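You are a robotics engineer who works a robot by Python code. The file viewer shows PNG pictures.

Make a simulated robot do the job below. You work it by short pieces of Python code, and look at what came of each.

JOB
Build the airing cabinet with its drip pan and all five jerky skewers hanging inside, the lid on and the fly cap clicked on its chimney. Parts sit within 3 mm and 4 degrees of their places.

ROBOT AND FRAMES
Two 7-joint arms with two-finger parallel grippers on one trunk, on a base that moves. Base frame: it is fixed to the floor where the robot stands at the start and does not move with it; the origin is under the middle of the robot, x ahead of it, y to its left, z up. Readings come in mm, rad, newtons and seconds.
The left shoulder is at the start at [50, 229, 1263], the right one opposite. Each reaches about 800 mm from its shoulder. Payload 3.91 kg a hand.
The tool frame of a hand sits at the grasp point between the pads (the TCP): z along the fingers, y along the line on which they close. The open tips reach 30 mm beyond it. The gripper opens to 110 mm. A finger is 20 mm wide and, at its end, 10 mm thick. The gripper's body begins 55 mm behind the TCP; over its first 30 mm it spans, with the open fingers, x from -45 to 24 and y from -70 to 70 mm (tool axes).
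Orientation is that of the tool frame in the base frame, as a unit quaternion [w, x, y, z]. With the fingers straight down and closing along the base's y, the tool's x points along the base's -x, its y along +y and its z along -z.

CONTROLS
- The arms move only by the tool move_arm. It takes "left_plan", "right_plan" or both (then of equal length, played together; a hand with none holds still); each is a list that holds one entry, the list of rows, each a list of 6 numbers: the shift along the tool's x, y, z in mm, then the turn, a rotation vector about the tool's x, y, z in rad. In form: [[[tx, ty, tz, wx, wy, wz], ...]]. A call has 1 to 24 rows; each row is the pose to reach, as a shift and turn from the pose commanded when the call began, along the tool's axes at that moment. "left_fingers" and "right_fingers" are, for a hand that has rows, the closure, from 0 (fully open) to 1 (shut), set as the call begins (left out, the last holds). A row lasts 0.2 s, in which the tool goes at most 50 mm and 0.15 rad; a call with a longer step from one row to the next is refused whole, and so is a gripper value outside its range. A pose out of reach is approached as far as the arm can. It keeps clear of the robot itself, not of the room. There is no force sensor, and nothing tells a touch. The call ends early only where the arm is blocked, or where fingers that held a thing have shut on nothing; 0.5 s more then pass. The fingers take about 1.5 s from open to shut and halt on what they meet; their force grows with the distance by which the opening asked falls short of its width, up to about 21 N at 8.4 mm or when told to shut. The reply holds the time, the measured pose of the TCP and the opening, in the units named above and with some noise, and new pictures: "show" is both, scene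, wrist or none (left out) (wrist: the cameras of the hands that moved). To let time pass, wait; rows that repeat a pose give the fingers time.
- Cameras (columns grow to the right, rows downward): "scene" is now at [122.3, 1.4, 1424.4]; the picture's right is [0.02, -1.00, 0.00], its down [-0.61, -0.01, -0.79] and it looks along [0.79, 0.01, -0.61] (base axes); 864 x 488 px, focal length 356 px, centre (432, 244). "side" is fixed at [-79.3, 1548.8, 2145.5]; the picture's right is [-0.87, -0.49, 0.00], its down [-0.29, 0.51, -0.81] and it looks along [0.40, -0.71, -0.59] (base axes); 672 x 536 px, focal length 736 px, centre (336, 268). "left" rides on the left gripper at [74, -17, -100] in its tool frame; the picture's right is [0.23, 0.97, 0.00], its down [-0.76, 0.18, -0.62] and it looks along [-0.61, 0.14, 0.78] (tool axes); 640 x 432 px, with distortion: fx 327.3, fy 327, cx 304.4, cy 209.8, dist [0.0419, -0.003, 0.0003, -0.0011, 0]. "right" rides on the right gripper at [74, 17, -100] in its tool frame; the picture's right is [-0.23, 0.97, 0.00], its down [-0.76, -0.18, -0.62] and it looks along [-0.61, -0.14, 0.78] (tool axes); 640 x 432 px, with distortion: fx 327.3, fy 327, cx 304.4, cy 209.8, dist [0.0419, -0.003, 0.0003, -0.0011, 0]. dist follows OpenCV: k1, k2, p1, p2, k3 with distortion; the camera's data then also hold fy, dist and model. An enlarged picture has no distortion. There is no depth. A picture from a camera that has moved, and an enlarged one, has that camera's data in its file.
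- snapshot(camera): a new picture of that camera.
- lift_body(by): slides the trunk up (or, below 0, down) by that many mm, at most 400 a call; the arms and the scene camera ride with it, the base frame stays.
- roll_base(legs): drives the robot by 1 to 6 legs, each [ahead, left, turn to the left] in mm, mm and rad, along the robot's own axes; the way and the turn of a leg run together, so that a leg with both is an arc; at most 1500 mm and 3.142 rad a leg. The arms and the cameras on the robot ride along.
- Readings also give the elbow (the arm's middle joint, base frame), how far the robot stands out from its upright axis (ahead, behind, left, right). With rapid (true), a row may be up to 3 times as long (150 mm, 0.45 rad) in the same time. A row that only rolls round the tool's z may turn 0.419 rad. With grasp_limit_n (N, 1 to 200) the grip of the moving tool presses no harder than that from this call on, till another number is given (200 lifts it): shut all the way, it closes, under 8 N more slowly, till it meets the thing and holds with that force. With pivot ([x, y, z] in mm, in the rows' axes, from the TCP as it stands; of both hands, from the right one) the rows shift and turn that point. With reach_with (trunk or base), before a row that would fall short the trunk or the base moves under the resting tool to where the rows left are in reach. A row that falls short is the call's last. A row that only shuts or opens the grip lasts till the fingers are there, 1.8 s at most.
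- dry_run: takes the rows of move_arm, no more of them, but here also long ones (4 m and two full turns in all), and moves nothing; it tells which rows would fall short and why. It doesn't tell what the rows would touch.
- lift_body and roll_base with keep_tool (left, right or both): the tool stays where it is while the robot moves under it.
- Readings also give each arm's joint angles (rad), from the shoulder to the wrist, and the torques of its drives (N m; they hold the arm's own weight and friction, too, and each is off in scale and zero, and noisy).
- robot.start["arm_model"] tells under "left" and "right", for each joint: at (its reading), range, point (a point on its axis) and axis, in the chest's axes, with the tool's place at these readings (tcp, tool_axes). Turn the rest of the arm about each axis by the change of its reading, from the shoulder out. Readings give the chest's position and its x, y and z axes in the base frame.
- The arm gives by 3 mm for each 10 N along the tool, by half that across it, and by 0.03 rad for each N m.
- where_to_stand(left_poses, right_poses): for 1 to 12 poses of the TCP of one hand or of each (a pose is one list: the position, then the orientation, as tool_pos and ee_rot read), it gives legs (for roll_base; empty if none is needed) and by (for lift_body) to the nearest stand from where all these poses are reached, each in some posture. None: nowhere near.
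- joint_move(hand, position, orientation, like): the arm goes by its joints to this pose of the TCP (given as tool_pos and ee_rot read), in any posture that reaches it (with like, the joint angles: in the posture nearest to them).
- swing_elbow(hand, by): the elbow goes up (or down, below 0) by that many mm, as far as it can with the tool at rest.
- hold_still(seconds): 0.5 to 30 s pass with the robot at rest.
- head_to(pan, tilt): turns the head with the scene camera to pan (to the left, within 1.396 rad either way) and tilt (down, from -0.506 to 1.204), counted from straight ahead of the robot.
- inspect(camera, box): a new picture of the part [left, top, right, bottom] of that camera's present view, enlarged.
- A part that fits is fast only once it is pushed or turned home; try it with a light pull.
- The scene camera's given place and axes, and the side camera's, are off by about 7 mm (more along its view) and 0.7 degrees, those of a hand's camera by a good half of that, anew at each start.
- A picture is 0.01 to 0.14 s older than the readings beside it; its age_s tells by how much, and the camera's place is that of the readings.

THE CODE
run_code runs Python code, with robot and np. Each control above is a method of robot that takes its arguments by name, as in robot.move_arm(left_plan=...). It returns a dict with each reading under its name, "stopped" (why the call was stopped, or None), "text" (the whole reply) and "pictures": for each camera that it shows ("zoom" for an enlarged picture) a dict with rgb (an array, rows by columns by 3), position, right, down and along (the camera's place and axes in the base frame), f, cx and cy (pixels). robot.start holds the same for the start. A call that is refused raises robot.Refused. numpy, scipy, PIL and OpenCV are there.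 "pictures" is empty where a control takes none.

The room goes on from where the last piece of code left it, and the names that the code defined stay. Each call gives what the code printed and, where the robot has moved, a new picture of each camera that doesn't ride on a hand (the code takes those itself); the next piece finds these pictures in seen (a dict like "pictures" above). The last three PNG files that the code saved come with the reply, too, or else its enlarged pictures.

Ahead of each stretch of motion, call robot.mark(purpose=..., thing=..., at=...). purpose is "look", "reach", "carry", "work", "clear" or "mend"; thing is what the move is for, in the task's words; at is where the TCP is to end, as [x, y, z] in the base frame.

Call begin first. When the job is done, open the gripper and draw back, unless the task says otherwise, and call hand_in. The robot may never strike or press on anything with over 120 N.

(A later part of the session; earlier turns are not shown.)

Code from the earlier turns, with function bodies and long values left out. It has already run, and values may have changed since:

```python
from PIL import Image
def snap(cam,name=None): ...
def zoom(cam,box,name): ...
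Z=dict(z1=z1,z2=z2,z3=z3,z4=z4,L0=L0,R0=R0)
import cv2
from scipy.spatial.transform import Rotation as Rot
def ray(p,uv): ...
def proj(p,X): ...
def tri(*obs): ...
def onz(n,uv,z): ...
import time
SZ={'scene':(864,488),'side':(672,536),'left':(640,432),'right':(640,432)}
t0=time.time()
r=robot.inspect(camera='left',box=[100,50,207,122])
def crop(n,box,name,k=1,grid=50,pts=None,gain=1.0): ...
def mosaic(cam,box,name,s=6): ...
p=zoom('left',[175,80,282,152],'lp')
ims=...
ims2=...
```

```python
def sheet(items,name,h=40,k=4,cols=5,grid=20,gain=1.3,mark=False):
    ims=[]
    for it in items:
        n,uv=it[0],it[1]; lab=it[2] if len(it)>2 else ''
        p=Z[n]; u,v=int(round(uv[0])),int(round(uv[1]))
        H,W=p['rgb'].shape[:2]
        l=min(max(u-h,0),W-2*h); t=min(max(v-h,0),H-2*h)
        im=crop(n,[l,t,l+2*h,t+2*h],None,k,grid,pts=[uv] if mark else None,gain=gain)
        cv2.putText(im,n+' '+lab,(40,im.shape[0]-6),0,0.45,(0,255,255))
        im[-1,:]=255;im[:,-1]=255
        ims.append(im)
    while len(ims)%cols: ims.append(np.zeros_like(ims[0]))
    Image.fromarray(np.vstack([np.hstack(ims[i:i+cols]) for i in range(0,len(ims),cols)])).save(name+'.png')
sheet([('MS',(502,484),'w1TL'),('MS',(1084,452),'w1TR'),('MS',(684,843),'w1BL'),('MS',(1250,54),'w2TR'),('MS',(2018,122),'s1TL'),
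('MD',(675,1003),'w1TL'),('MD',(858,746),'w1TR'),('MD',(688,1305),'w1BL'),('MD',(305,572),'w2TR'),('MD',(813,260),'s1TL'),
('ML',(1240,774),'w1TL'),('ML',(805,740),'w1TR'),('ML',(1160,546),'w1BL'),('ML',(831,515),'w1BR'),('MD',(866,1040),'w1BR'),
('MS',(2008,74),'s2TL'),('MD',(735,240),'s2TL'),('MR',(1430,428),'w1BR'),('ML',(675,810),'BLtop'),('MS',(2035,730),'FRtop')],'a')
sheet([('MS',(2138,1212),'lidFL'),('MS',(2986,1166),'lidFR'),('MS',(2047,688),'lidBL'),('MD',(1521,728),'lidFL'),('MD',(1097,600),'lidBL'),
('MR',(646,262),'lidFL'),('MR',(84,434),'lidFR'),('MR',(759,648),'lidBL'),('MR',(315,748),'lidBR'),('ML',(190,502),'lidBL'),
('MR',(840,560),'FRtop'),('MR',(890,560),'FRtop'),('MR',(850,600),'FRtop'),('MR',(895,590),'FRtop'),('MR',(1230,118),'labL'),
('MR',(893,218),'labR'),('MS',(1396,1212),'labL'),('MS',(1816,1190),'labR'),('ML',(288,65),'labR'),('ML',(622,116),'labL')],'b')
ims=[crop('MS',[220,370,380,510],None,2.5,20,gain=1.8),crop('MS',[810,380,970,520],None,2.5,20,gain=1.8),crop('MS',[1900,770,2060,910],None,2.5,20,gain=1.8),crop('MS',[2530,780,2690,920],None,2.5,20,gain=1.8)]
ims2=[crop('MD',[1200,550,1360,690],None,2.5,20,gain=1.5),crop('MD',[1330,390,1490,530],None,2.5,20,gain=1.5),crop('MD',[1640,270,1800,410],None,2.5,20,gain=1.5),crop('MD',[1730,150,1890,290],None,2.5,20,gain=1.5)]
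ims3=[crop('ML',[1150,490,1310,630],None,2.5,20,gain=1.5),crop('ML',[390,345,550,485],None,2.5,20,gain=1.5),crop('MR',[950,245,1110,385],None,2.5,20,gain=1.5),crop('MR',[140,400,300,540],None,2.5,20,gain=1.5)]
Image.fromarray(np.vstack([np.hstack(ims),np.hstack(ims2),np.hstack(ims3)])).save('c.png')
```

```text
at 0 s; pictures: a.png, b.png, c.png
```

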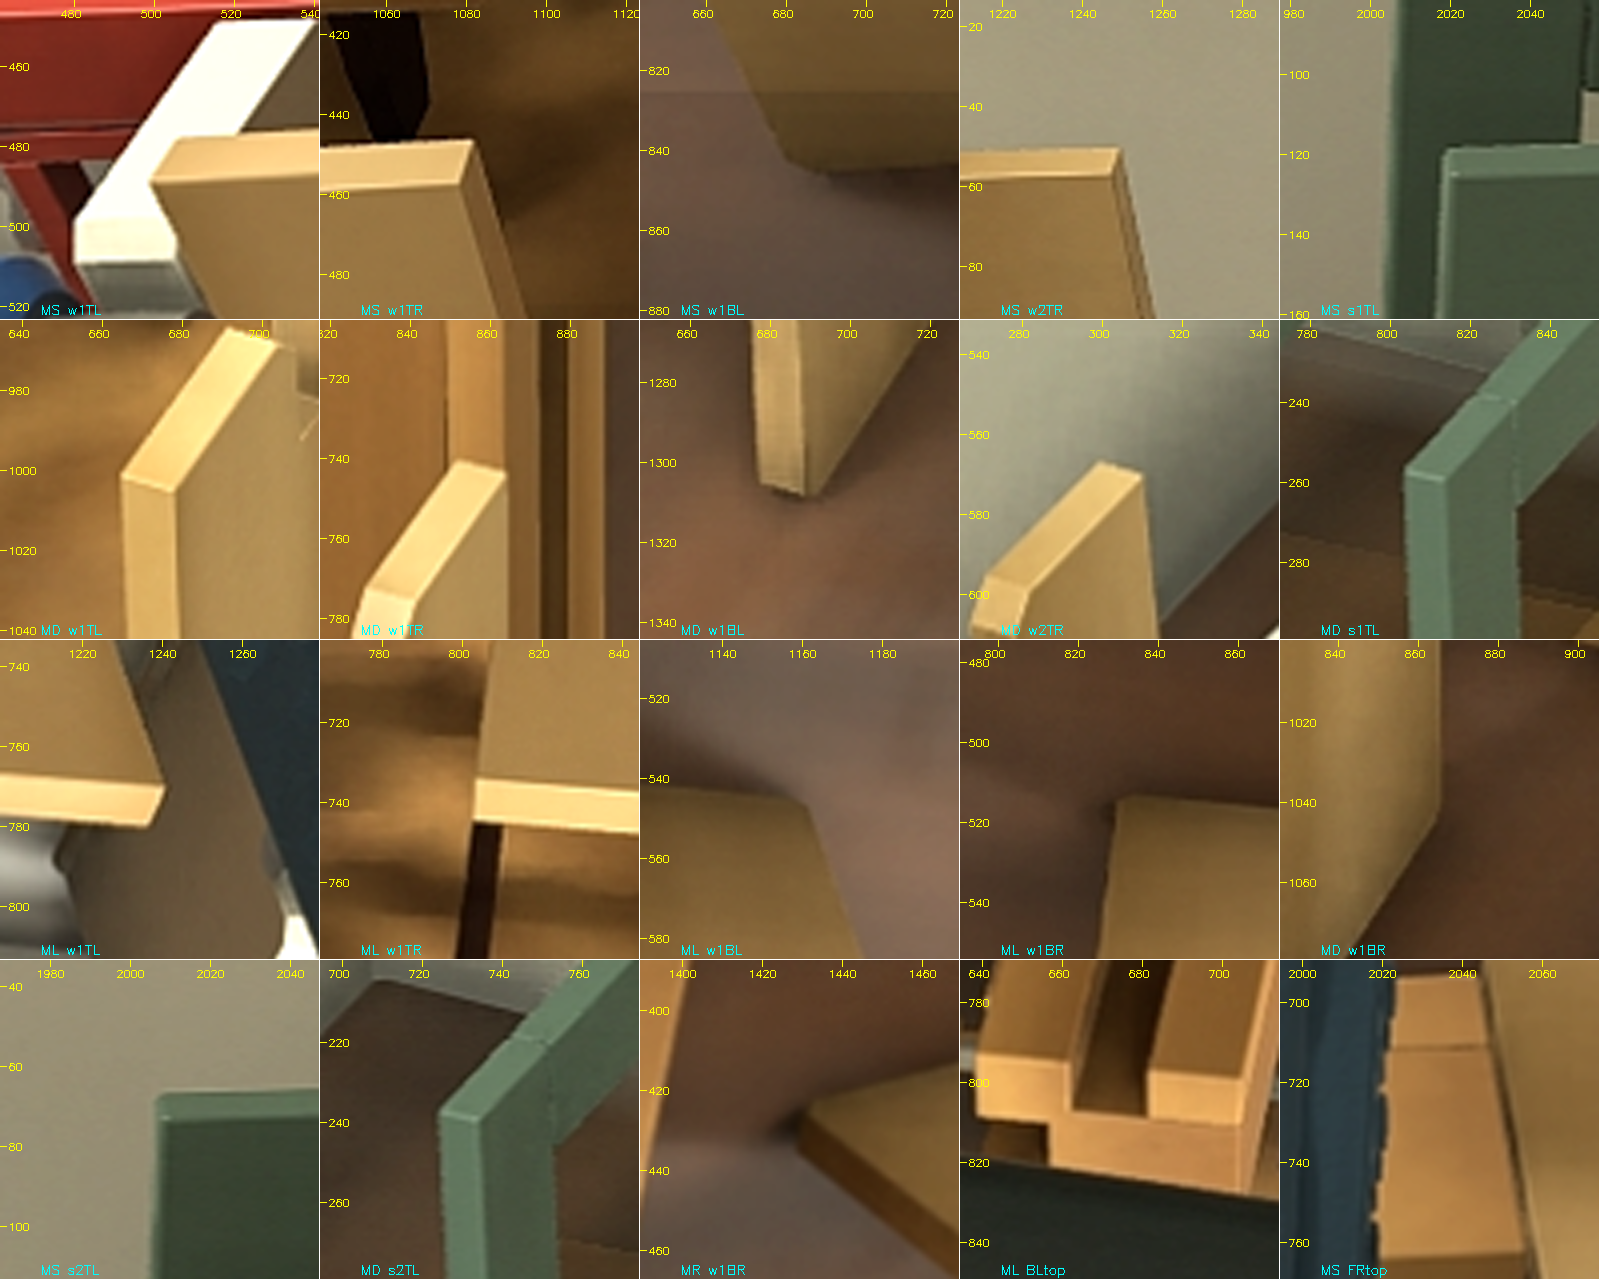

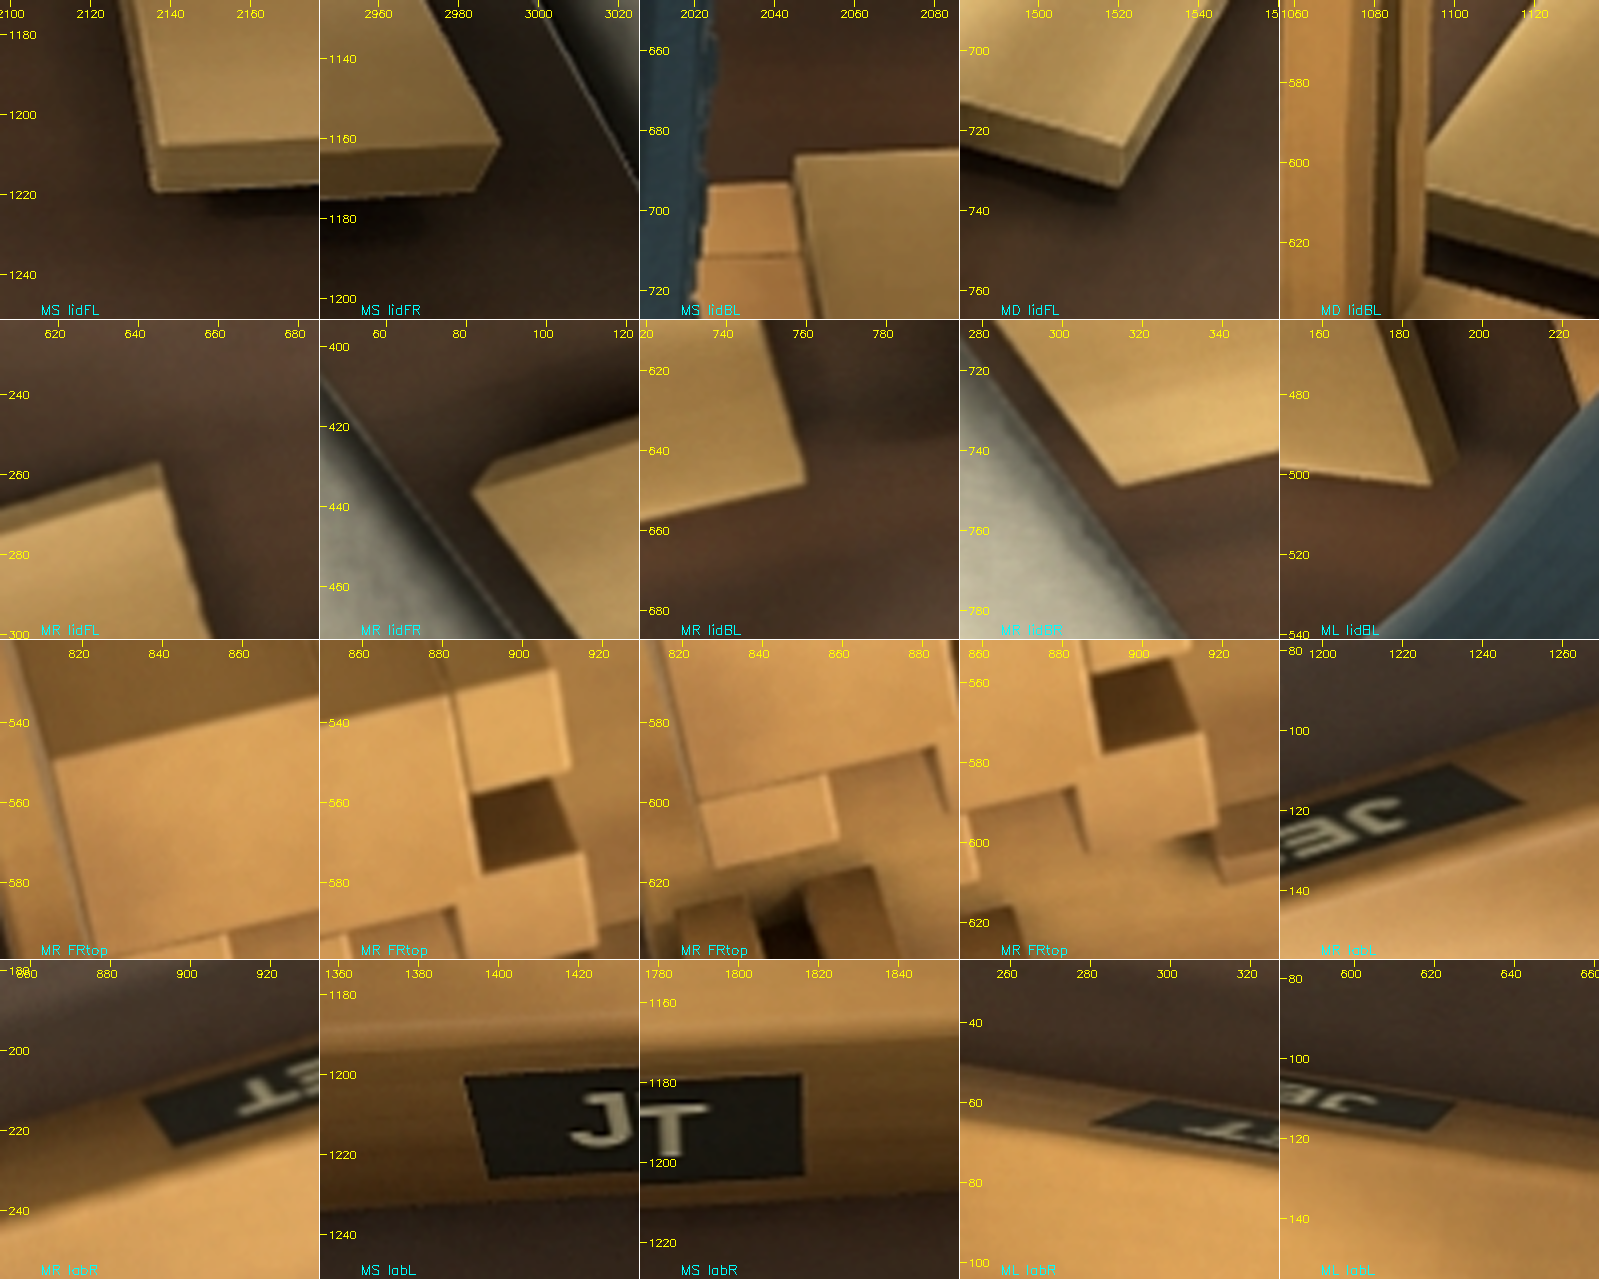

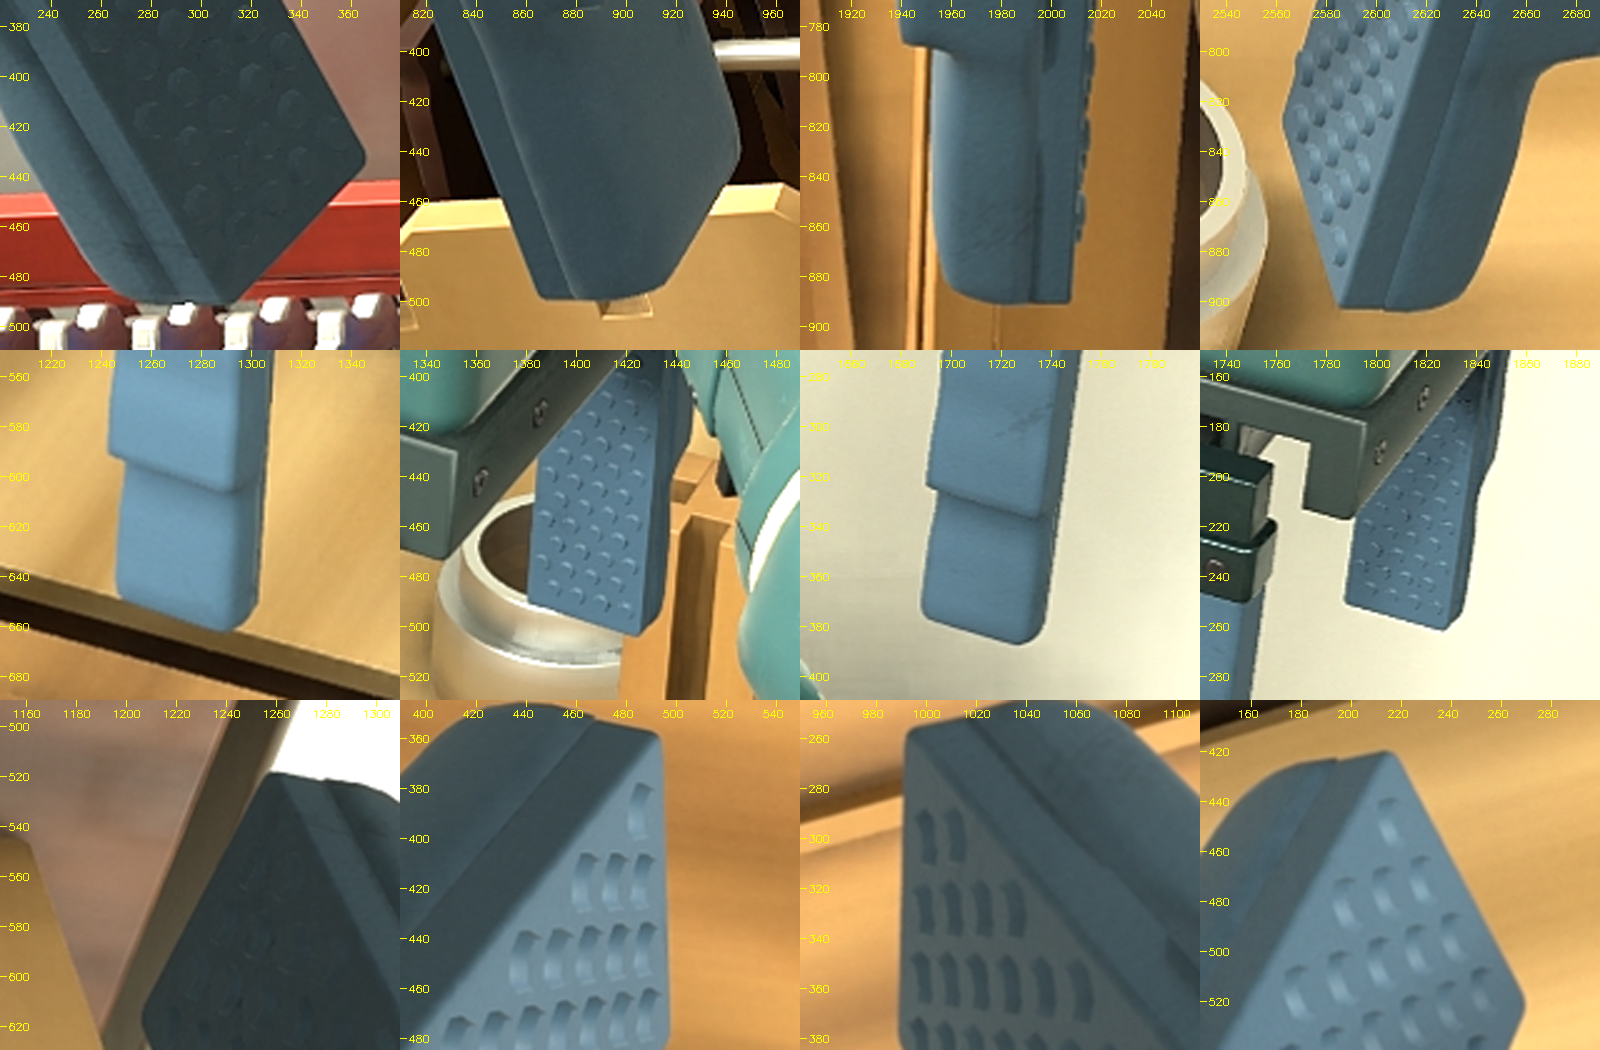

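```python
from scipy.optimize import least_squares
def Q2R(q): return Rot.from_quat([q[1],q[2],q[3],q[0]]).as_matrix()
def R2Q(R):
    q=Rot.from_matrix(R).as_quat(); return [float(q[3]),float(q[0]),float(q[1]),float(q[2])]
CAMT={'left':np.array([74,-17,-100.]),'right':np.array([74,17,-100.])}
st=robot.start
T0={h:(np.array(st[h+'_tool_pos']),Q2R(st[h+'_ee_rot'])) for h in('left','right')}
def camR(p): return np.stack([p['right'],p['down'],p['along']],1)
for h in T0:
    p=st['pictures'][h]
    print(h,T0[h][1].T@(p['position']-T0[h][0])); print(np.round(T0[h][1].T@camR(p),4).tolist())
for n in ['lp','L0']: Z[n]['cam']='left'
Z['R0']['cam']='right'
for n in ['z1','z2','s1','s2','s3']: Z[n]['cam']='side'
for n in ['z3','z4','c1','c2','c3']: Z[n]['cam']='scene'
for n in Z: Z[n]['shot']=Z[n]['cam']+'0'
PAR={}; PRI={}
def par(name,val,sig=None):
    PAR[name]=np.atleast_1d(np.array(val,float))
    if sig is not None: PRI[name]=(PAR[name].copy(),np.broadcast_to(np.array(sig,float),PAR[name].shape).copy())
for c,s in (('scene',1),('side',1),('left',.55),('right',.55)): par('cam_'+c,np.zeros(6),s*np.array([.008,.008,.008,4,4,8]))
def corr(p,P=None):
    P=P or PAR
    p=Z[p] if isinstance(p,str) else p
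    d=P['cam_'+p['cam']]+P.get('shot_'+p.get('shot',''),0)
    R=camR(p); U,_,V=np.linalg.svd(R); R=U@V
    R2=R@cv2.Rodrigues(d[:3])[0]
    q=dict(p); q['position']=p['position']+R@d[3:]; q['right'],q['down'],q['along']=R2.T
    return q
def Rz(a): c,s=np.cos(a),np.sin(a); return np.array([[c,-s,0],[s,c,0],[0,0,1]])
par('cab',[625,100,1010,0.08]); par('cabd',[110,131,26]); par('gr',[9,17])
def post(su,sv,a,b,dz=0):
    def f(P):
        A,B,W=P['cabd']; m={0:0,26:W,9:P['gr'][0],17:P['gr'][1]}
        return P['cab'][:3]+Rz(P['cab'][3])@np.array([su*(A-m[a]),sv*(B-m[b]),dz])
    return f
par('fing',[10,55,30],[.5,.3,.3])
for h in T0: par('tcp0_'+h,[0,0,0],0.4)
def fing(h,sx,sy,own=False):
    return lambda P: T0[h][0]+P['tcp0_'+h]+T0[h][1]@(P['fing']*[sx,sy,1])
def free(name,init):
    if name not in PAR: par(name,init)
    return lambda P:P[name]
def box(name,su,sv,sw,dim):  # top centre frame; dims: half u, half v, height
    return lambda P: P[name][:3]+Rz(P[name][3])@(P[dim]*[su,sv,-sw])
par('w1',[670,367,990,.09]); par('w2',[950,380,990,.09],[100,100,100,.05]); par('wd',[3,90,172],[1,5,10])
par('s1',[900,-150,996,.09],[100,100,100,.05]); par('s2',[945,-150,996,.09],[100,100,100,.05]); par('sd',[3,111,172],[1,5,10])
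par('lid',[630,-195,826,.09]); par('lidd',[115,135,6],[10,10,3])
OBS=[]
def ob(n,f,uv,s=1.0): OBS.append((n,f,np.array(uv,float),s))
for n,su,sv,L in [('lp',-1,1,[(0,0,396.5,149.5),(0,26,206.3,123.5),(26,26,211.7,298),(26,0,392,321),(9,26,208,187),(17,26,210,239),(26,17,275.5,306),(26,9,328.3,313)]),
 ('MS',-1,1,[(0,0,1037.5,807.5),(0,26,1139.5,803),(26,26,1158,731),(26,0,1061,735)]),
 ('MS',1,1,[(0,0,1199,317.5),(0,26,1275.5,315),(26,26,1263.5,360),(26,0,1184,362)]),
 ('MS',1,-1,[(0,0,1973.5,291.5),(0,26,1898,293.5),(26,26,1903.5,337),(26,0,1981,334.5)]),
 ('MS',-1,-1,[(26,0,2044,693),(0,0,2056,762.5)]),
 ('MD',-1,1,[(0,0,1289,763),(0,26,1310.5,729),(26,26,1254,713.5),(26,0,1232,747)]),
 ('MD',1,1,[(0,0,809,628),(0,26,835,596),(26,26,888.5,611),(26,0,863,643)]),
 ('MD',1,-1,[(0,0,1051,331.5),(0,26,1029.5,358),(26,26,1080,370.5),(26,0,1101,344)]),
 ('ML',1,1,[(26,26,638.3,792.5),(26,0,705,799.3),(26,17,662,795),(26,9,681.5,797)]),
 ('MR',-1,-1,[(0,0,812.5,549.5),(0,26,908.5,526.5),(26,26,919,596),(26,0,827.5,616.5),(9,26,912,552),(17,26,915.3,572),(26,9,859.5,609.5)])]:
    for a,b,u,v in L: ob(n,post(su,sv,a,b),(u,v))
for n,nm,dim,L in [('MS','w1','wd',[(-1,1,0,499.5,489),(1,1,0,506.5,478),(-1,-1,0,1078.5,457),(1,-1,0,1081.5,446)]),
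 ('MD','w1','wd',[(-1,1,0,678,1005),(1,1,0,665,1001.5),(-1,-1,0,864,743.5),(1,-1,0,851.5,740),(-1,1,1,689,1308.5),(-1,-1,1,865.5,1042)]),
 ('ML','w1','wd',[(-1,1,0,1240.7,770),(1,1,0,1236.5,780),(-1,-1,0,803.5,734),(1,-1,0,803,744.7),(-1,1,1,1160,545),(-1,-1,1,829.5,513.5)]),
 ('MS','w2','wd',[(-1,-1,0,1248,56.7),(1,-1,0,1249,50.5)]),('MD','w2','wd',[(-1,-1,0,310,570),(1,-1,0,299,567)]),
 ('MS','s1','sd',[(-1,1,0,2019.5,125),(1,1,0,2018.5,118)]),('MD','s1','sd',[(-1,1,0,814,259),(1,1,0,803.7,256.5)]),
 ('MS','s2','sd',[(-1,1,0,2007.3,73.3),(1,1,0,2006.3,67)]),('MD','s2','sd',[(-1,1,0,734,239.7),(1,1,0,724,237.3)]),
 ('MS','lid','lidd',[(-1,1,0,2137.3,1207.7),(-1,1,1,2135.5,1219.5),(-1,-1,0,2990.7,1161),(-1,-1,1,2984,1173),(1,1,0,2045,686.3)]),
 ('MD','lid','lidd',[(-1,1,0,1521,724),(-1,1,1,1520.5,734.3)]),
 ('MR','lid','lidd',[(-1,1,0,646,263.5),(-1,-1,0,81.5,436.5),(1,1,0,760,648),(1,-1,0,314.3,749)]),
 ('ML','lid','lidd',[(1,1,0,187.5,502.7)])]:
    for a,b,c,u,v in L: ob(n,box(nm,a,b,c,dim),(u,v),2 if (c and nm=='w1') else 1)
for nm,L in [('labLT',[('MS',1391.3,1200.5),('MR',1250.7,118),('ML',618.5,118.3)]),('labLB',[('MS',1397.7,1226.3),('MR',1231.7,108.3),('ML',625.7,111)]),('labRT',[('MS',1816.3,1177.7),('MR',895.3,224.3),('ML',280,65.5)]),('labRB',[('MS',1816.7,1203),('MR',887.5,212)])]:
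    f=free(nm,[515,100,825])
    for n,u,v in L: ob(n,f,(u,v))
for n,h,sx,sy,u,v in [('MS','left',1,1,311,503),('MS','left',-1,1,368,433),('MS','left',1,-1,866,500),('MS','right',1,1,2008,891),('MS','right',1,-1,2585,903),('MS','right',-1,-1,2561,828),
 ('MD','left',1,-1,1425,505),('MD','left',-1,-1,1379.5,491),('MD','right',1,-1,1827.5,262.5),('MD','right',-1,-1,1786.5,251),
 ('ML','left',1,1,1258,516),('ML','left',-1,1,1205,618),('ML','left',1,-1,494,357),('ML','left',-1,-1,497.5,483),('MR','right',1,1,991,256),('MR','right',-1,1,989,383),('MR','right',1,-1,217,418),('MR','right',-1,-1,271,522)]:
    ob(n,fing(h,sx,sy),(u,v),2)
def solve(verbose=True,thr=2.5):
    for n in set(o[0] for o in OBS):
        k='shot_'+Z[n]['shot']
        if k not in PAR and Z[n]['cam']!='side': par(k,np.zeros(6),[.0015]*3+[.4]*3)
    keys=list(PAR); sz=np.cumsum([0]+[len(PAR[k]) for k in keys])
    names=sorted(set(o[0] for o in OBS)); G={n:[o for o in OBS if o[0]==n] for n in names}
    def un(x): return {k:x[sz[i]:sz[i+1]] for i,k in enumerate(keys)}
    def rn(P,n):
        return (proj(corr(n,P),[o[1](P) for o in G[n]])-np.array([o[2] for o in G[n]]))/np.array([o[3] for o in G[n]])[:,None]
    def res(x):
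        P=un(x)
        return np.concatenate([rn(P,n).ravel() for n in names]+[(P[k]-m)/s for k,(m,s) in PRI.items()])
    r=least_squares(res,np.concatenate([PAR[k] for k in keys]),x_scale='jac',loss='soft_l1',f_scale=2,max_nfev=30)
    PAR.update({k:v.copy() for k,v in un(r.x).items()})
    sd=un(np.sqrt(np.abs(np.diag(np.linalg.pinv(r.jac.T@r.jac,rcond=1e-15)))))
    if verbose:
        for n in names:
            e=rn(PAR,n); print(n,'rms %.2f'%np.sqrt((e**2).mean()),[(o[2].tolist(),np.round(x,1).tolist()) for o,x in zip(G[n],e) if np.abs(x).max()>thr])
        for k in keys:
            if verbose is True or k in verbose: print(k,np.round(PAR[k],4).tolist(),'+-',np.round(sd[k],4).tolist())
solve()
```

```text
left [ 74.4 -17.7 -99.7]
[[0.2261, -0.7607, -0.6085], [0.9741, 0.1765, 0.1411], [0.0001, -0.6246, 0.7809]]
right [  74.5   17.9 -101. ]
[[-0.2268, -0.7601, -0.609], [0.9739, -0.1773, -0.1413], [-0.0005, -0.6252, 0.7805]]
MD rms 1.30 [([888.5, 611.0], [-2.8, 1.5]), ([863.0, 643.0], [-2.7, 1.3]), ([814.0, 259.0], [0.8, -2.6]), ([803.7, 256.5], [0.9, -2.6]), ([734.0, 239.7], [0.7, -2.6]), ([724.0, 237.3], [0.5, -2.7]), ([1521.0, 724.0], [1.2, -3.6])]
ML rms 3.48 [([618.5, 118.3], [11.5, 12.9]), ([625.7, 111.0], [5.8, 8.6])]
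MR rms 2.34 [([646.0, 263.5], [2.8, -0.5]), ([81.5, 436.5], [5.3, 1.5]), ([760.0, 648.0], [6.7, -1.2]), ([314.3, 749.0], [7.5, -2.8]), ([887.5, 212.0], [2.7, -2.1]), ([991.0, 256.0], [-1.1, -3.8])]
MS rms 2.12 [([1037.5, 807.5], [0.4, -2.5]), ([1973.5, 291.5], [-1.0, 3.1]), ([1898.0, 293.5], [0.7, 3.5]), ([2984.0, 1173.0], [1.0, 2.5]), ([1397.7, 1226.3], [4.4, -0.0]), ([1816.3, 1177.7], [3.7, 0.5]), ([311.0, 503.0], [-0.0, -6.8]), ([866.0, 500.0], [-4.3, -2.5]), ([2008.0, 891.0], [-3.4, 0.2]), ([2585.0, 903.0], [-8.3, -0.6]), ([2561.0, 828.0], [-7.8, -0.8])]
lp rms 1.49 [([396.5, 149.5], [-3.1, 2.5]), ([392.0, 321.0], [-3.2, -0.3])]
cam_scene [-0.0033, -0.0008, -0.0033, -1.09, 2.1157, 3.9677] +- [0.0027, 0.0023, 0.0019, 1.875, 1.3094, 2.3937]
cam_side [0.0025, -0.0002, 0.0009, -0.4867, -4.1629, -15.961] +- [0.0011, 0.0016, 0.0016, 3.0975, 2.2938, 8.6101]
cam_left [-0.0022, -0.0021, 0.0011, -0.7994, 0.5168, 1.8447] +- [0.0024, 0.0023, 0.0021, 1.6222, 1.0, 1.2762]
cam_right [-0.0013, -0.0106, 0.0037, -2.4578, 0.3178, 6.7848] +- [0.0022, 0.0057, 0.0022, 1.9003, 0.8983, 1.2177]
cab [623.3309, 102.1543, 1011.3851, 0.0792] +- [1.5622, 1.7248, 1.0059, 0.0018]
cabd [111.9014, 131.7342, 25.5809] +- [0.5444, 0.6057, 0.1453]
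gr [8.7491, 16.3947] +- [0.1371, 0.1617]
fing [9.8323, 55.0556, 29.8114] +- [0.13, 0.2446, 0.3185]
tcp0_left [4.2702, -5.4548, -0.0199] +- [1.0447, 1.6786, 0.3579]
tcp0_right [1.2528, -5.2671, 0.319] +- [0.8875, 1.8474, 0.3901]
w1 [669.8487, 365.8147, 988.3394, 0.1127] +- [1.8509, 2.0006, 1.1501, 0.0024]
w2 [951.6199, 379.854, 989.8696, 0.1072] +- [5.0803, 2.3413, 1.3049, 0.0446]
wd [2.8663, 91.3602, 169.6955] +- [0.1351, 0.4316, 1.1374]
s1 [901.4378, -152.4904, 998.1825, 0.0787] +- [5.887, 5.4446, 1.2672, 0.0466]
s2 [946.148, -149.0187, 997.857, 0.0792] +- [5.9663, 5.4581, 1.2943, 0.0464]
sd [2.8443, 111.1971, 172.0] +- [0.2445, 4.989, 10.0]
lid [634.4689, -199.6045, 830.6963, 0.0772] +- [1.8673, 2.5189, 1.9558, 0.0022]
lidd [115.8733, 136.3203, 7.5583] +- [0.6569, 0.7172, 0.5835]
labLT [510.1198, 160.4952, 823.1064] +- [2.0529, 1.8199, 3.2458]
labLB [508.3413, 158.6708, 812.248] +- [2.0101, 1.9952, 3.1879]
labRT [515.8396, 26.1214, 831.0622] +- [1.5114, 1.8944, 2.139]
labRB [513.9466, 26.5176, 820.9182] +- [2.4942, 1.8922, 3.9552]
shot_left0 [-0.002, -0.0019, 0.0014, -0.5872, 0.3749, 1.0789] +- [0.0018, 0.0018, 0.0016, 0.5445, 0.4561, 0.8554]
shot_scene0 [-0.0029, -0.0008, 0.0001, -0.7411, 1.2722, 1.8555] +- [0.0024, 0.0015, 0.0015, 0.6304, 1.0016, 1.5783]
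shot_right0 [-0.0009, -0.0078, 0.0005, -1.5897, 0.2141, 0.9393] +- [0.0015, 0.0055, 0.0015, 1.2437, 0.4149, 0.7606]
at 0 s; pictures: none, as the robot has not moved
```

```python
def solve(verbose=True,thr=2.5):
    for n in set(o[0] for o in OBS):
        k='shot_'+Z[n]['shot']
        if k not in PAR and Z[n]['cam']!='side': par(k,np.zeros(6),[.0015]*3+[.4]*3)
    keys=list(PAR); sz=np.cumsum([0]+[len(PAR[k]) for k in keys])
    names=sorted(set(o[0] for o in OBS)); G={n:[o for o in OBS if o[0]==n] for n in names}
    def un(x): return {k:x[sz[i]:sz[i+1]] for i,k in enumerate(keys)}
    def rn(P,n):
        return (proj(corr(n,P),[o[1](P) for o in G[n]])-np.array([o[2] for o in G[n]]))/np.array([o[3] for o in G[n]])[:,None]
    def res(x):
        P=un(x)
        return np.concatenate([rn(P,n).ravel() for n in names]+[(P[k]-m)/s for k,(m,s) in PRI.items()])
    x=np.concatenate([PAR[k] for k in keys])
    for it in range(6):
        r0=res(x); J=np.stack([(res(x+1e-6*e)-r0)/1e-6 for e in np.eye(len(x))],1)
        w=1/np.maximum(1,np.abs(r0)/2.5) if it>0 else np.ones_like(r0)
        Hs=J.T@(J*w[:,None])+1e-6*np.eye(len(x)); dx=-np.linalg.solve(Hs,J.T@(r0*w)); x=x+dx
        if it>0 and np.abs(J@dx).max()<0.05: break
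    PAR.update({k:v.copy() for k,v in un(x).items()})
    sd=un(np.sqrt(np.diag(np.linalg.inv(Hs))))
    if verbose:
        for n in names:
            e=rn(PAR,n); print(n,'rms %.2f'%np.sqrt((e**2).mean()),[(o[2].tolist(),np.round(x,1).tolist()) for o,x in zip(G[n],e) if np.abs(x).max()>thr])
        for k in keys:
            if verbose is True or k in verbose: print(k,np.round(PAR[k],4).tolist(),'+-',np.round(sd[k],4).tolist())
solve()
```

```text
MD rms 0.29 []
ML rms 0.27 []
MR rms 0.27 []
MS rms 0.57 [([311.0, 503.0], [0.2, -4.1])]
lp rms 0.32 []
cam_scene [-0.0121, -0.0069, -0.0042, -6.8896, 2.0097, 6.8215] +- [0.0018, 0.0019, 0.0017, 0.7726, 0.7448, 0.8773]
cam_side [0.0027, 0.0006, -0.0053, 1.2108, 0.8803, -6.9568] +- [0.0009, 0.0013, 0.0012, 2.4142, 1.7347, 3.772]
cam_left [-0.0009, 0.0006, 0.0015, 3.6507, -1.2048, 0.6001] +- [0.002, 0.0018, 0.0017, 0.574, 0.6075, 0.7181]
cam_right [0.0069, 0.0013, -0.0018, -2.4016, -0.0738, 3.9215] +- [0.0019, 0.0018, 0.0018, 0.5926, 0.5967, 0.6931]
cab [616.0603, 109.7286, 1013.8394, 0.0841] +- [0.6023, 0.3664, 0.601, 0.0012]
cabd [110.6916, 130.5793, 25.6921] +- [0.2428, 0.2224, 0.0783]
gr [9.0733, 16.6784] +- [0.106, 0.1149]
fing [9.8879, 55.6275, 29.9561] +- [0.1003, 0.1543, 0.2962]
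tcp0_left [0.2236, -0.3465, -0.1646] +- [0.3437, 0.3718, 0.3312]
tcp0_right [-0.1483, 0.2367, 0.2438] +- [0.3487, 0.3746, 0.3331]
w1 [661.9375, 371.2887, 989.9702, 0.1149] +- [0.7996, 0.6318, 0.6826, 0.0019]
w2 [941.0865, 386.6389, 990.0259, 0.1052] +- [4.126, 0.9769, 0.8488, 0.0431]
wd [2.8692, 90.7623, 168.5684] +- [0.1227, 0.1981, 0.8213]
s1 [893.1666, -142.3758, 998.0241, 0.0815] +- [5.0281, 5.039, 0.8169, 0.0438]
s2 [937.3279, -138.6194, 997.6224, 0.083] +- [5.0857, 5.0455, 0.8399, 0.0441]
sd [2.801, 111.0503, 172.0] +- [0.2215, 4.9874, 9.9995]
lid [628.0494, -187.9023, 833.8539, 0.0841] +- [0.9104, 0.759, 0.9955, 0.0015]
lidd [114.7228, 134.6075, 6.4447] +- [0.3256, 0.3201, 0.4082]
labLT [496.4553, 164.852, 838.6864] +- [0.7212, 0.4629, 1.0987]
labLB [496.4761, 164.7923, 824.9523] +- [0.7396, 0.471, 1.1446]
labRT [507.6787, 35.5076, 838.0504] +- [0.7515, 0.4428, 1.1295]
labRB [507.056, 35.4918, 825.5264] +- [1.2461, 0.504, 2.0914]
shot_left0 [-0.0001, 0.0001, 0.0002, 0.1207, -0.0398, 0.005] +- [0.0014, 0.0014, 0.0014, 0.3938, 0.3938, 0.3984]
shot_scene0 [-0.0004, -0.0002, -0.0001, -0.0689, 0.0201, 0.0171] +- [0.0015, 0.0015, 0.0015, 0.3981, 0.3981, 0.3995]
shot_right0 [0.0008, 0.0001, -0.0002, -0.0794, -0.0024, 0.0324] +- [0.0014, 0.0014, 0.0014, 0.3938, 0.3938, 0.3984]
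at 0 s; pictures: none, as the robot has not moved
```

```python
def tric(*obs): return tri(*[(corr(n),uv) for n,uv in obs])
def onzc(n,uv,z): return onz(corr(n),uv,z)
def tocab(X): return Rz(-PAR['cab'][3])@(np.array(X)-[PAR['cab'][0],PAR['cab'][1],0])
def fromcab(X): return Rz(PAR['cab'][3])@np.array(X,float)+[PAR['cab'][0],PAR['cab'][1],0]
a=crop('MS',[1530,200,1930,520],None,2,50); b=crop('MD',[300,460,800,780],None,2,50)
Image.fromarray(np.hstack([a,b])).save('a.png')
a=crop('MS',[1250,660,2000,1140],None,1.2,50); b=crop('MD',[850,600,1450,1080],None,1.2,50)
Image.fromarray(np.hstack([a,b])).save('b.png')
ims=[crop('MS',[640,1000,860,1210],None,2.4,20),crop('MD',[920,1180,1140,1390],None,2.4,20),crop('ML',[1000,210,1220,420],None,2.4,20)]
ims2=[crop('MS',[2360,770,2580,980],None,2.4,20),crop('MD',[1290,390,1510,600],None,2.4,20),crop('MR',[340,460,560,670],None,2.4,20)]
Image.fromarray(np.vstack([np.hstack(ims),np.hstack(ims2)])).save('c.png')
```

```text
at 0 s; pictures: a.png, b.png, c.png
```

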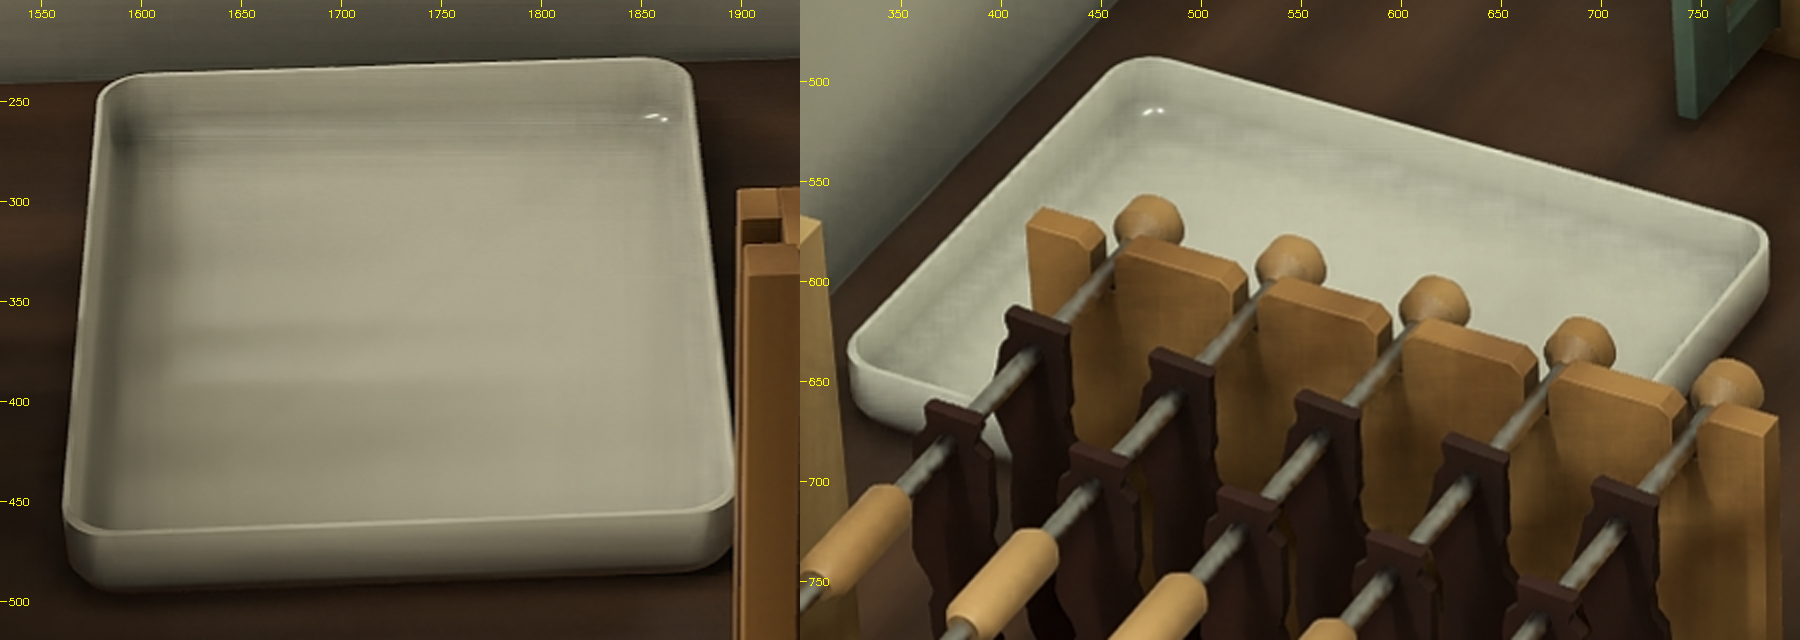

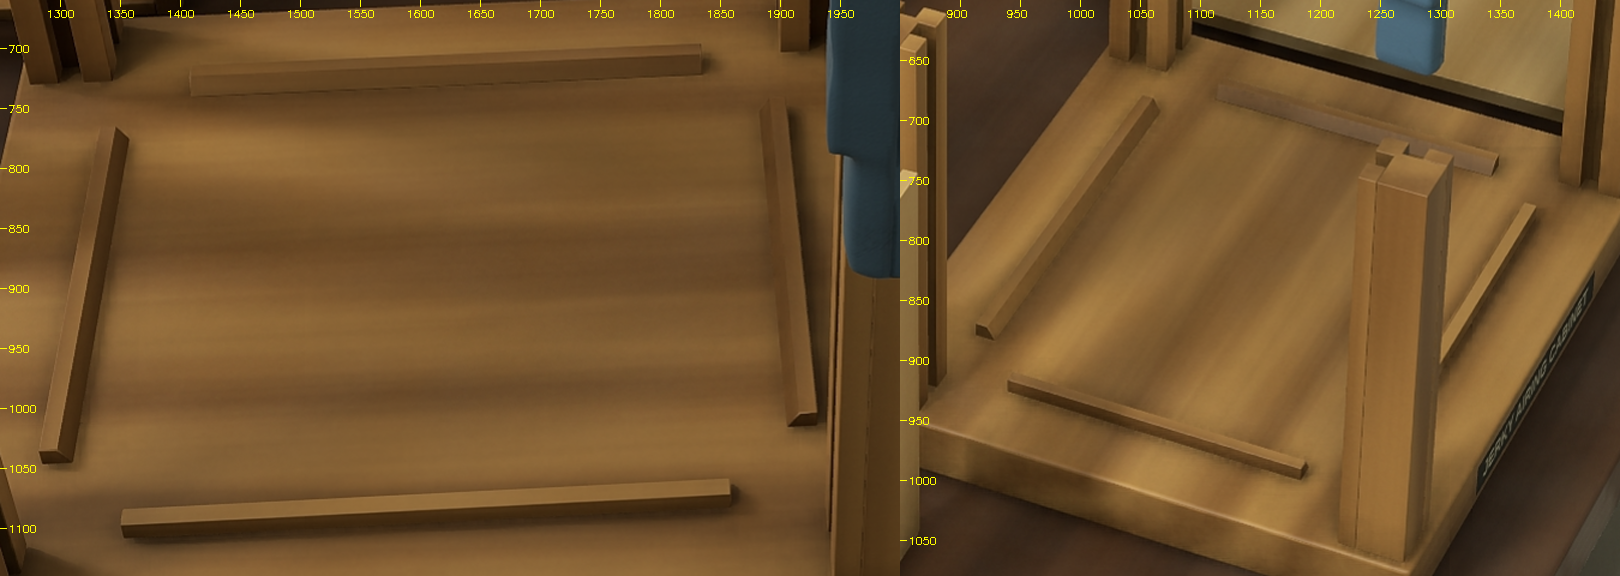

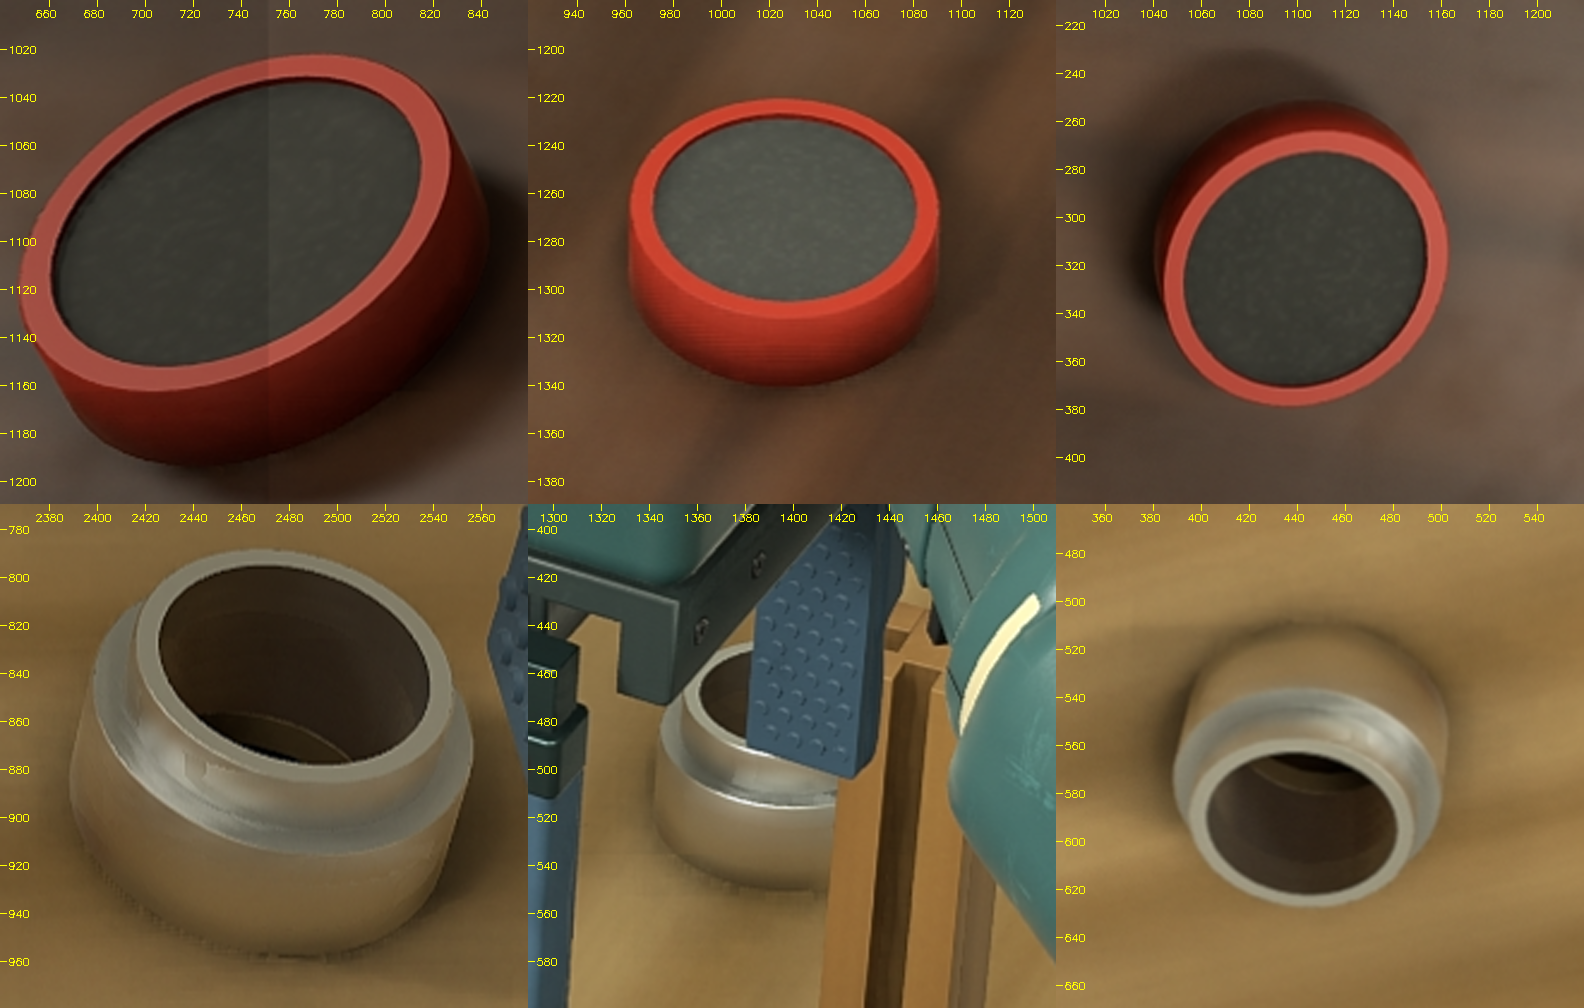

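```python
# pan rim (outer edge) points
ms=lambda x,y:(1530+x/2,200+y/2); md=lambda x,y:(300+(x-800)/2,460+y/2)
for z in (840,843,846):
    print(z)
    print(' back',[tocab(onzc(n,uv,z))[:2] for n,uv in [('MS',ms(160,73)),('MS',ms(630,58)),('MD',md(1100,82)),('MD',md(865,323))]])
    print(' right',[tocab(onzc(n,uv,z))[:2] for n,uv in [('MS',ms(694,100)),('MS',ms(732,440)),('MD',md(1190,61)),('MD',md(1730,211))]])
    print(' left',[tocab(onzc(n,uv,z))[:2] for n,uv in [('MS',ms(96,110)),('MS',ms(63,495))]])
    print(' front',[tocab(onzc(n,uv,z))[:2] for n,uv in [('MS',ms(120,535)),('MS',ms(670,514)),('MD',md(1755,269))]])
ms=lambda x,y:(1250+x/1.2,660+y/1.2); md=lambda x,y:(850+(x-900)/1.2,600+y/1.2)
print('rib',tric(('MS',ms(788,427)),('MD',md(1492,176))),tric(('MS',ms(40,464)),('MD',md(1301,478))))
for uv in [(788,427),(816,425),(73,462),(40,464),(190,96),(702,73),(123,539),(730,504)]: print(tocab(onzc('MS',ms(*uv),841)))
def circ(obs,x0):
    th=np.linspace(0,2*np.pi,720)
    def res(x):
        C=np.stack([x[0]+x[3]*np.cos(th),x[1]+x[3]*np.sin(th),x[2]+0*th],1); r=[]
        for n,bb in obs:
            u=proj(corr(n),C); m=[u[:,0].min(),u[:,1].min(),u[:,0].max(),u[:,1].max()]
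            r+=[a-b for a,b in zip(m,bb) if b is not None]
        return r
    s=least_squares(res,x0); return s.x,s.fun
k=2.4
capc=circ([('MS',(640+20/k,1000+54/k,640+451/k,1000+391/k)),('MD',(920+(629-528)/k,1180+98/k,920+(939-528)/k,1180+319/k)),('ML',(1000+(1164-1056)/k,210+130/k,1000+(1448-1056)/k,210+406/k))],[535,385,838,27]);print('cap',capc)
chim=circ([('MS',(2360+137/k,770+(549-504)/k,2360+452/k,770+(783-504)/k)),('MD',(1290+(684-528)/k,None,None,None)),('MR',(340+(1189-1056)/k,460+(739-504)/k,340+(1414-1056)/k,460+(907-504)/k))],[628,-188,870,20]);print('chim',chim)
def ring(c,r,n=24):
    th=np.linspace(0,2*np.pi,n,endpoint=False); return np.array(c)+np.stack([r*np.cos(th),r*np.sin(th),0*th],1)
c=chim[0]; cc=capc[0]
P1=np.vstack([ring([c[0],c[1],834],25),ring([c[0],c[1],859],25)]); P2=ring([cc[0],cc[1],821],cc[3])
ims=[crop(n,b,None,2.4,20,pts=proj(corr(n),P2)) for n,b in [('MS',[640,1000,860,1210]),('MD',[920,1180,1140,1390]),('ML',[1000,210,1220,420])]]
ims2=[crop(n,b,None,2.4,20,pts=proj(corr(n),P1)) for n,b in [('MS',[2360,770,2580,980]),('MD',[1290,390,1510,600]),('MR',[340,460,560,670])]]
Image.fromarray(np.vstack([np.hstack(ims),np.hstack(ims2)])).save('c.png')
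print('table',onzc('MS',(290,1415),821),onzc('MS',(3072,1258),821),onzc('MD',(1140,1535),821),onzc('MD',(710,207),821),onzc('MD',(1738,462),821))
crop('MD',[100,520,900,1100],'a',2,50,gain=1.2); crop('MS',[620,30,1500,530],'b',1.8,50,gain=1.2)
```

```text
840
 back [array([432.8,  17.9]), array([ 432.5, -101.3]), array([432.2, -98.8]), array([432.7,  17.1])]
 right [array([ 411.8, -116.3]), array([ 269.8, -116.1]), array([ 415.8, -117. ]), array([ 259.3, -117. ])]
 left [array([416.4,  33.2]), array([258.7,  33.1])]
 front [array([243.6,  19.8]), array([ 243.6, -100.6]), array([242.5, -97.4])]
843
 back [array([428. ,  17.5]), array([ 427.7, -101.1]), array([429.9, -95.1]), array([430.3,  20.5])]
 right [array([ 407.1, -116. ]), array([ 265.8, -115.8]), array([ 413.6, -113.3]), array([ 257.4, -113.3])]
 left [array([411.6,  32.8]), array([254.8,  32.6])]
 front [array([239.7,  19.4]), array([ 239.8, -100.4]), array([240.6, -93.7])]
846
 back [array([423.1,  17.1]), array([ 422.9, -100.9]), array([427.6, -91.5]), array([428. ,  23.9])]
 right [array([ 402.3, -115.7]), array([ 261.8, -115.5]), array([ 411.3, -109.6]), array([ 255.5, -109.6])]
 left [array([406.9,  32.3]), array([250.9,  32.1])]
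 front [array([235.9,  19. ]), array([ 235.9, -100.2]), array([238.7, -90.1])]
rib (array([564.5,   8.2, 844.4]), array([0.1, 0.1])) (array([547.2, 209.2, 845.4]), array([0.2, 0.2]))
[-57.3 -97.  841. ]
[ -57.1 -104.8  841. ]
[-57.   97.3 841. ]
[-57.1 106.1 841. ]
[ 80.3  80.8 841. ]
[ 80.6 -79.8 841. ]
[-82.5  80.6 841. ]
[-81.3 -79.8 841. ]
cap (array([532.3, 383. , 837. ,  26.7]), array([-0.4, -0.4, -0. ,  0.1, -0.3,  0. , -1.2, -0.6, -0.4, -1. , -0.1, -1.1]))
chim (array([ 627.9, -188.1,  866. ,   22. ]), array([-0.6, -0.4,  0.1, -0.8, -0.2, -0.2, -0.8, -1. , -0.9]))
table [430.7 474.6 821. ] [ 499.9 -351.   821. ] [429.5 476.6 821. ] [1111.2 -294.7  821. ] [ 499.1 -346.6  821. ]
at 0 s; pictures: c.png, a.png, b.png
```

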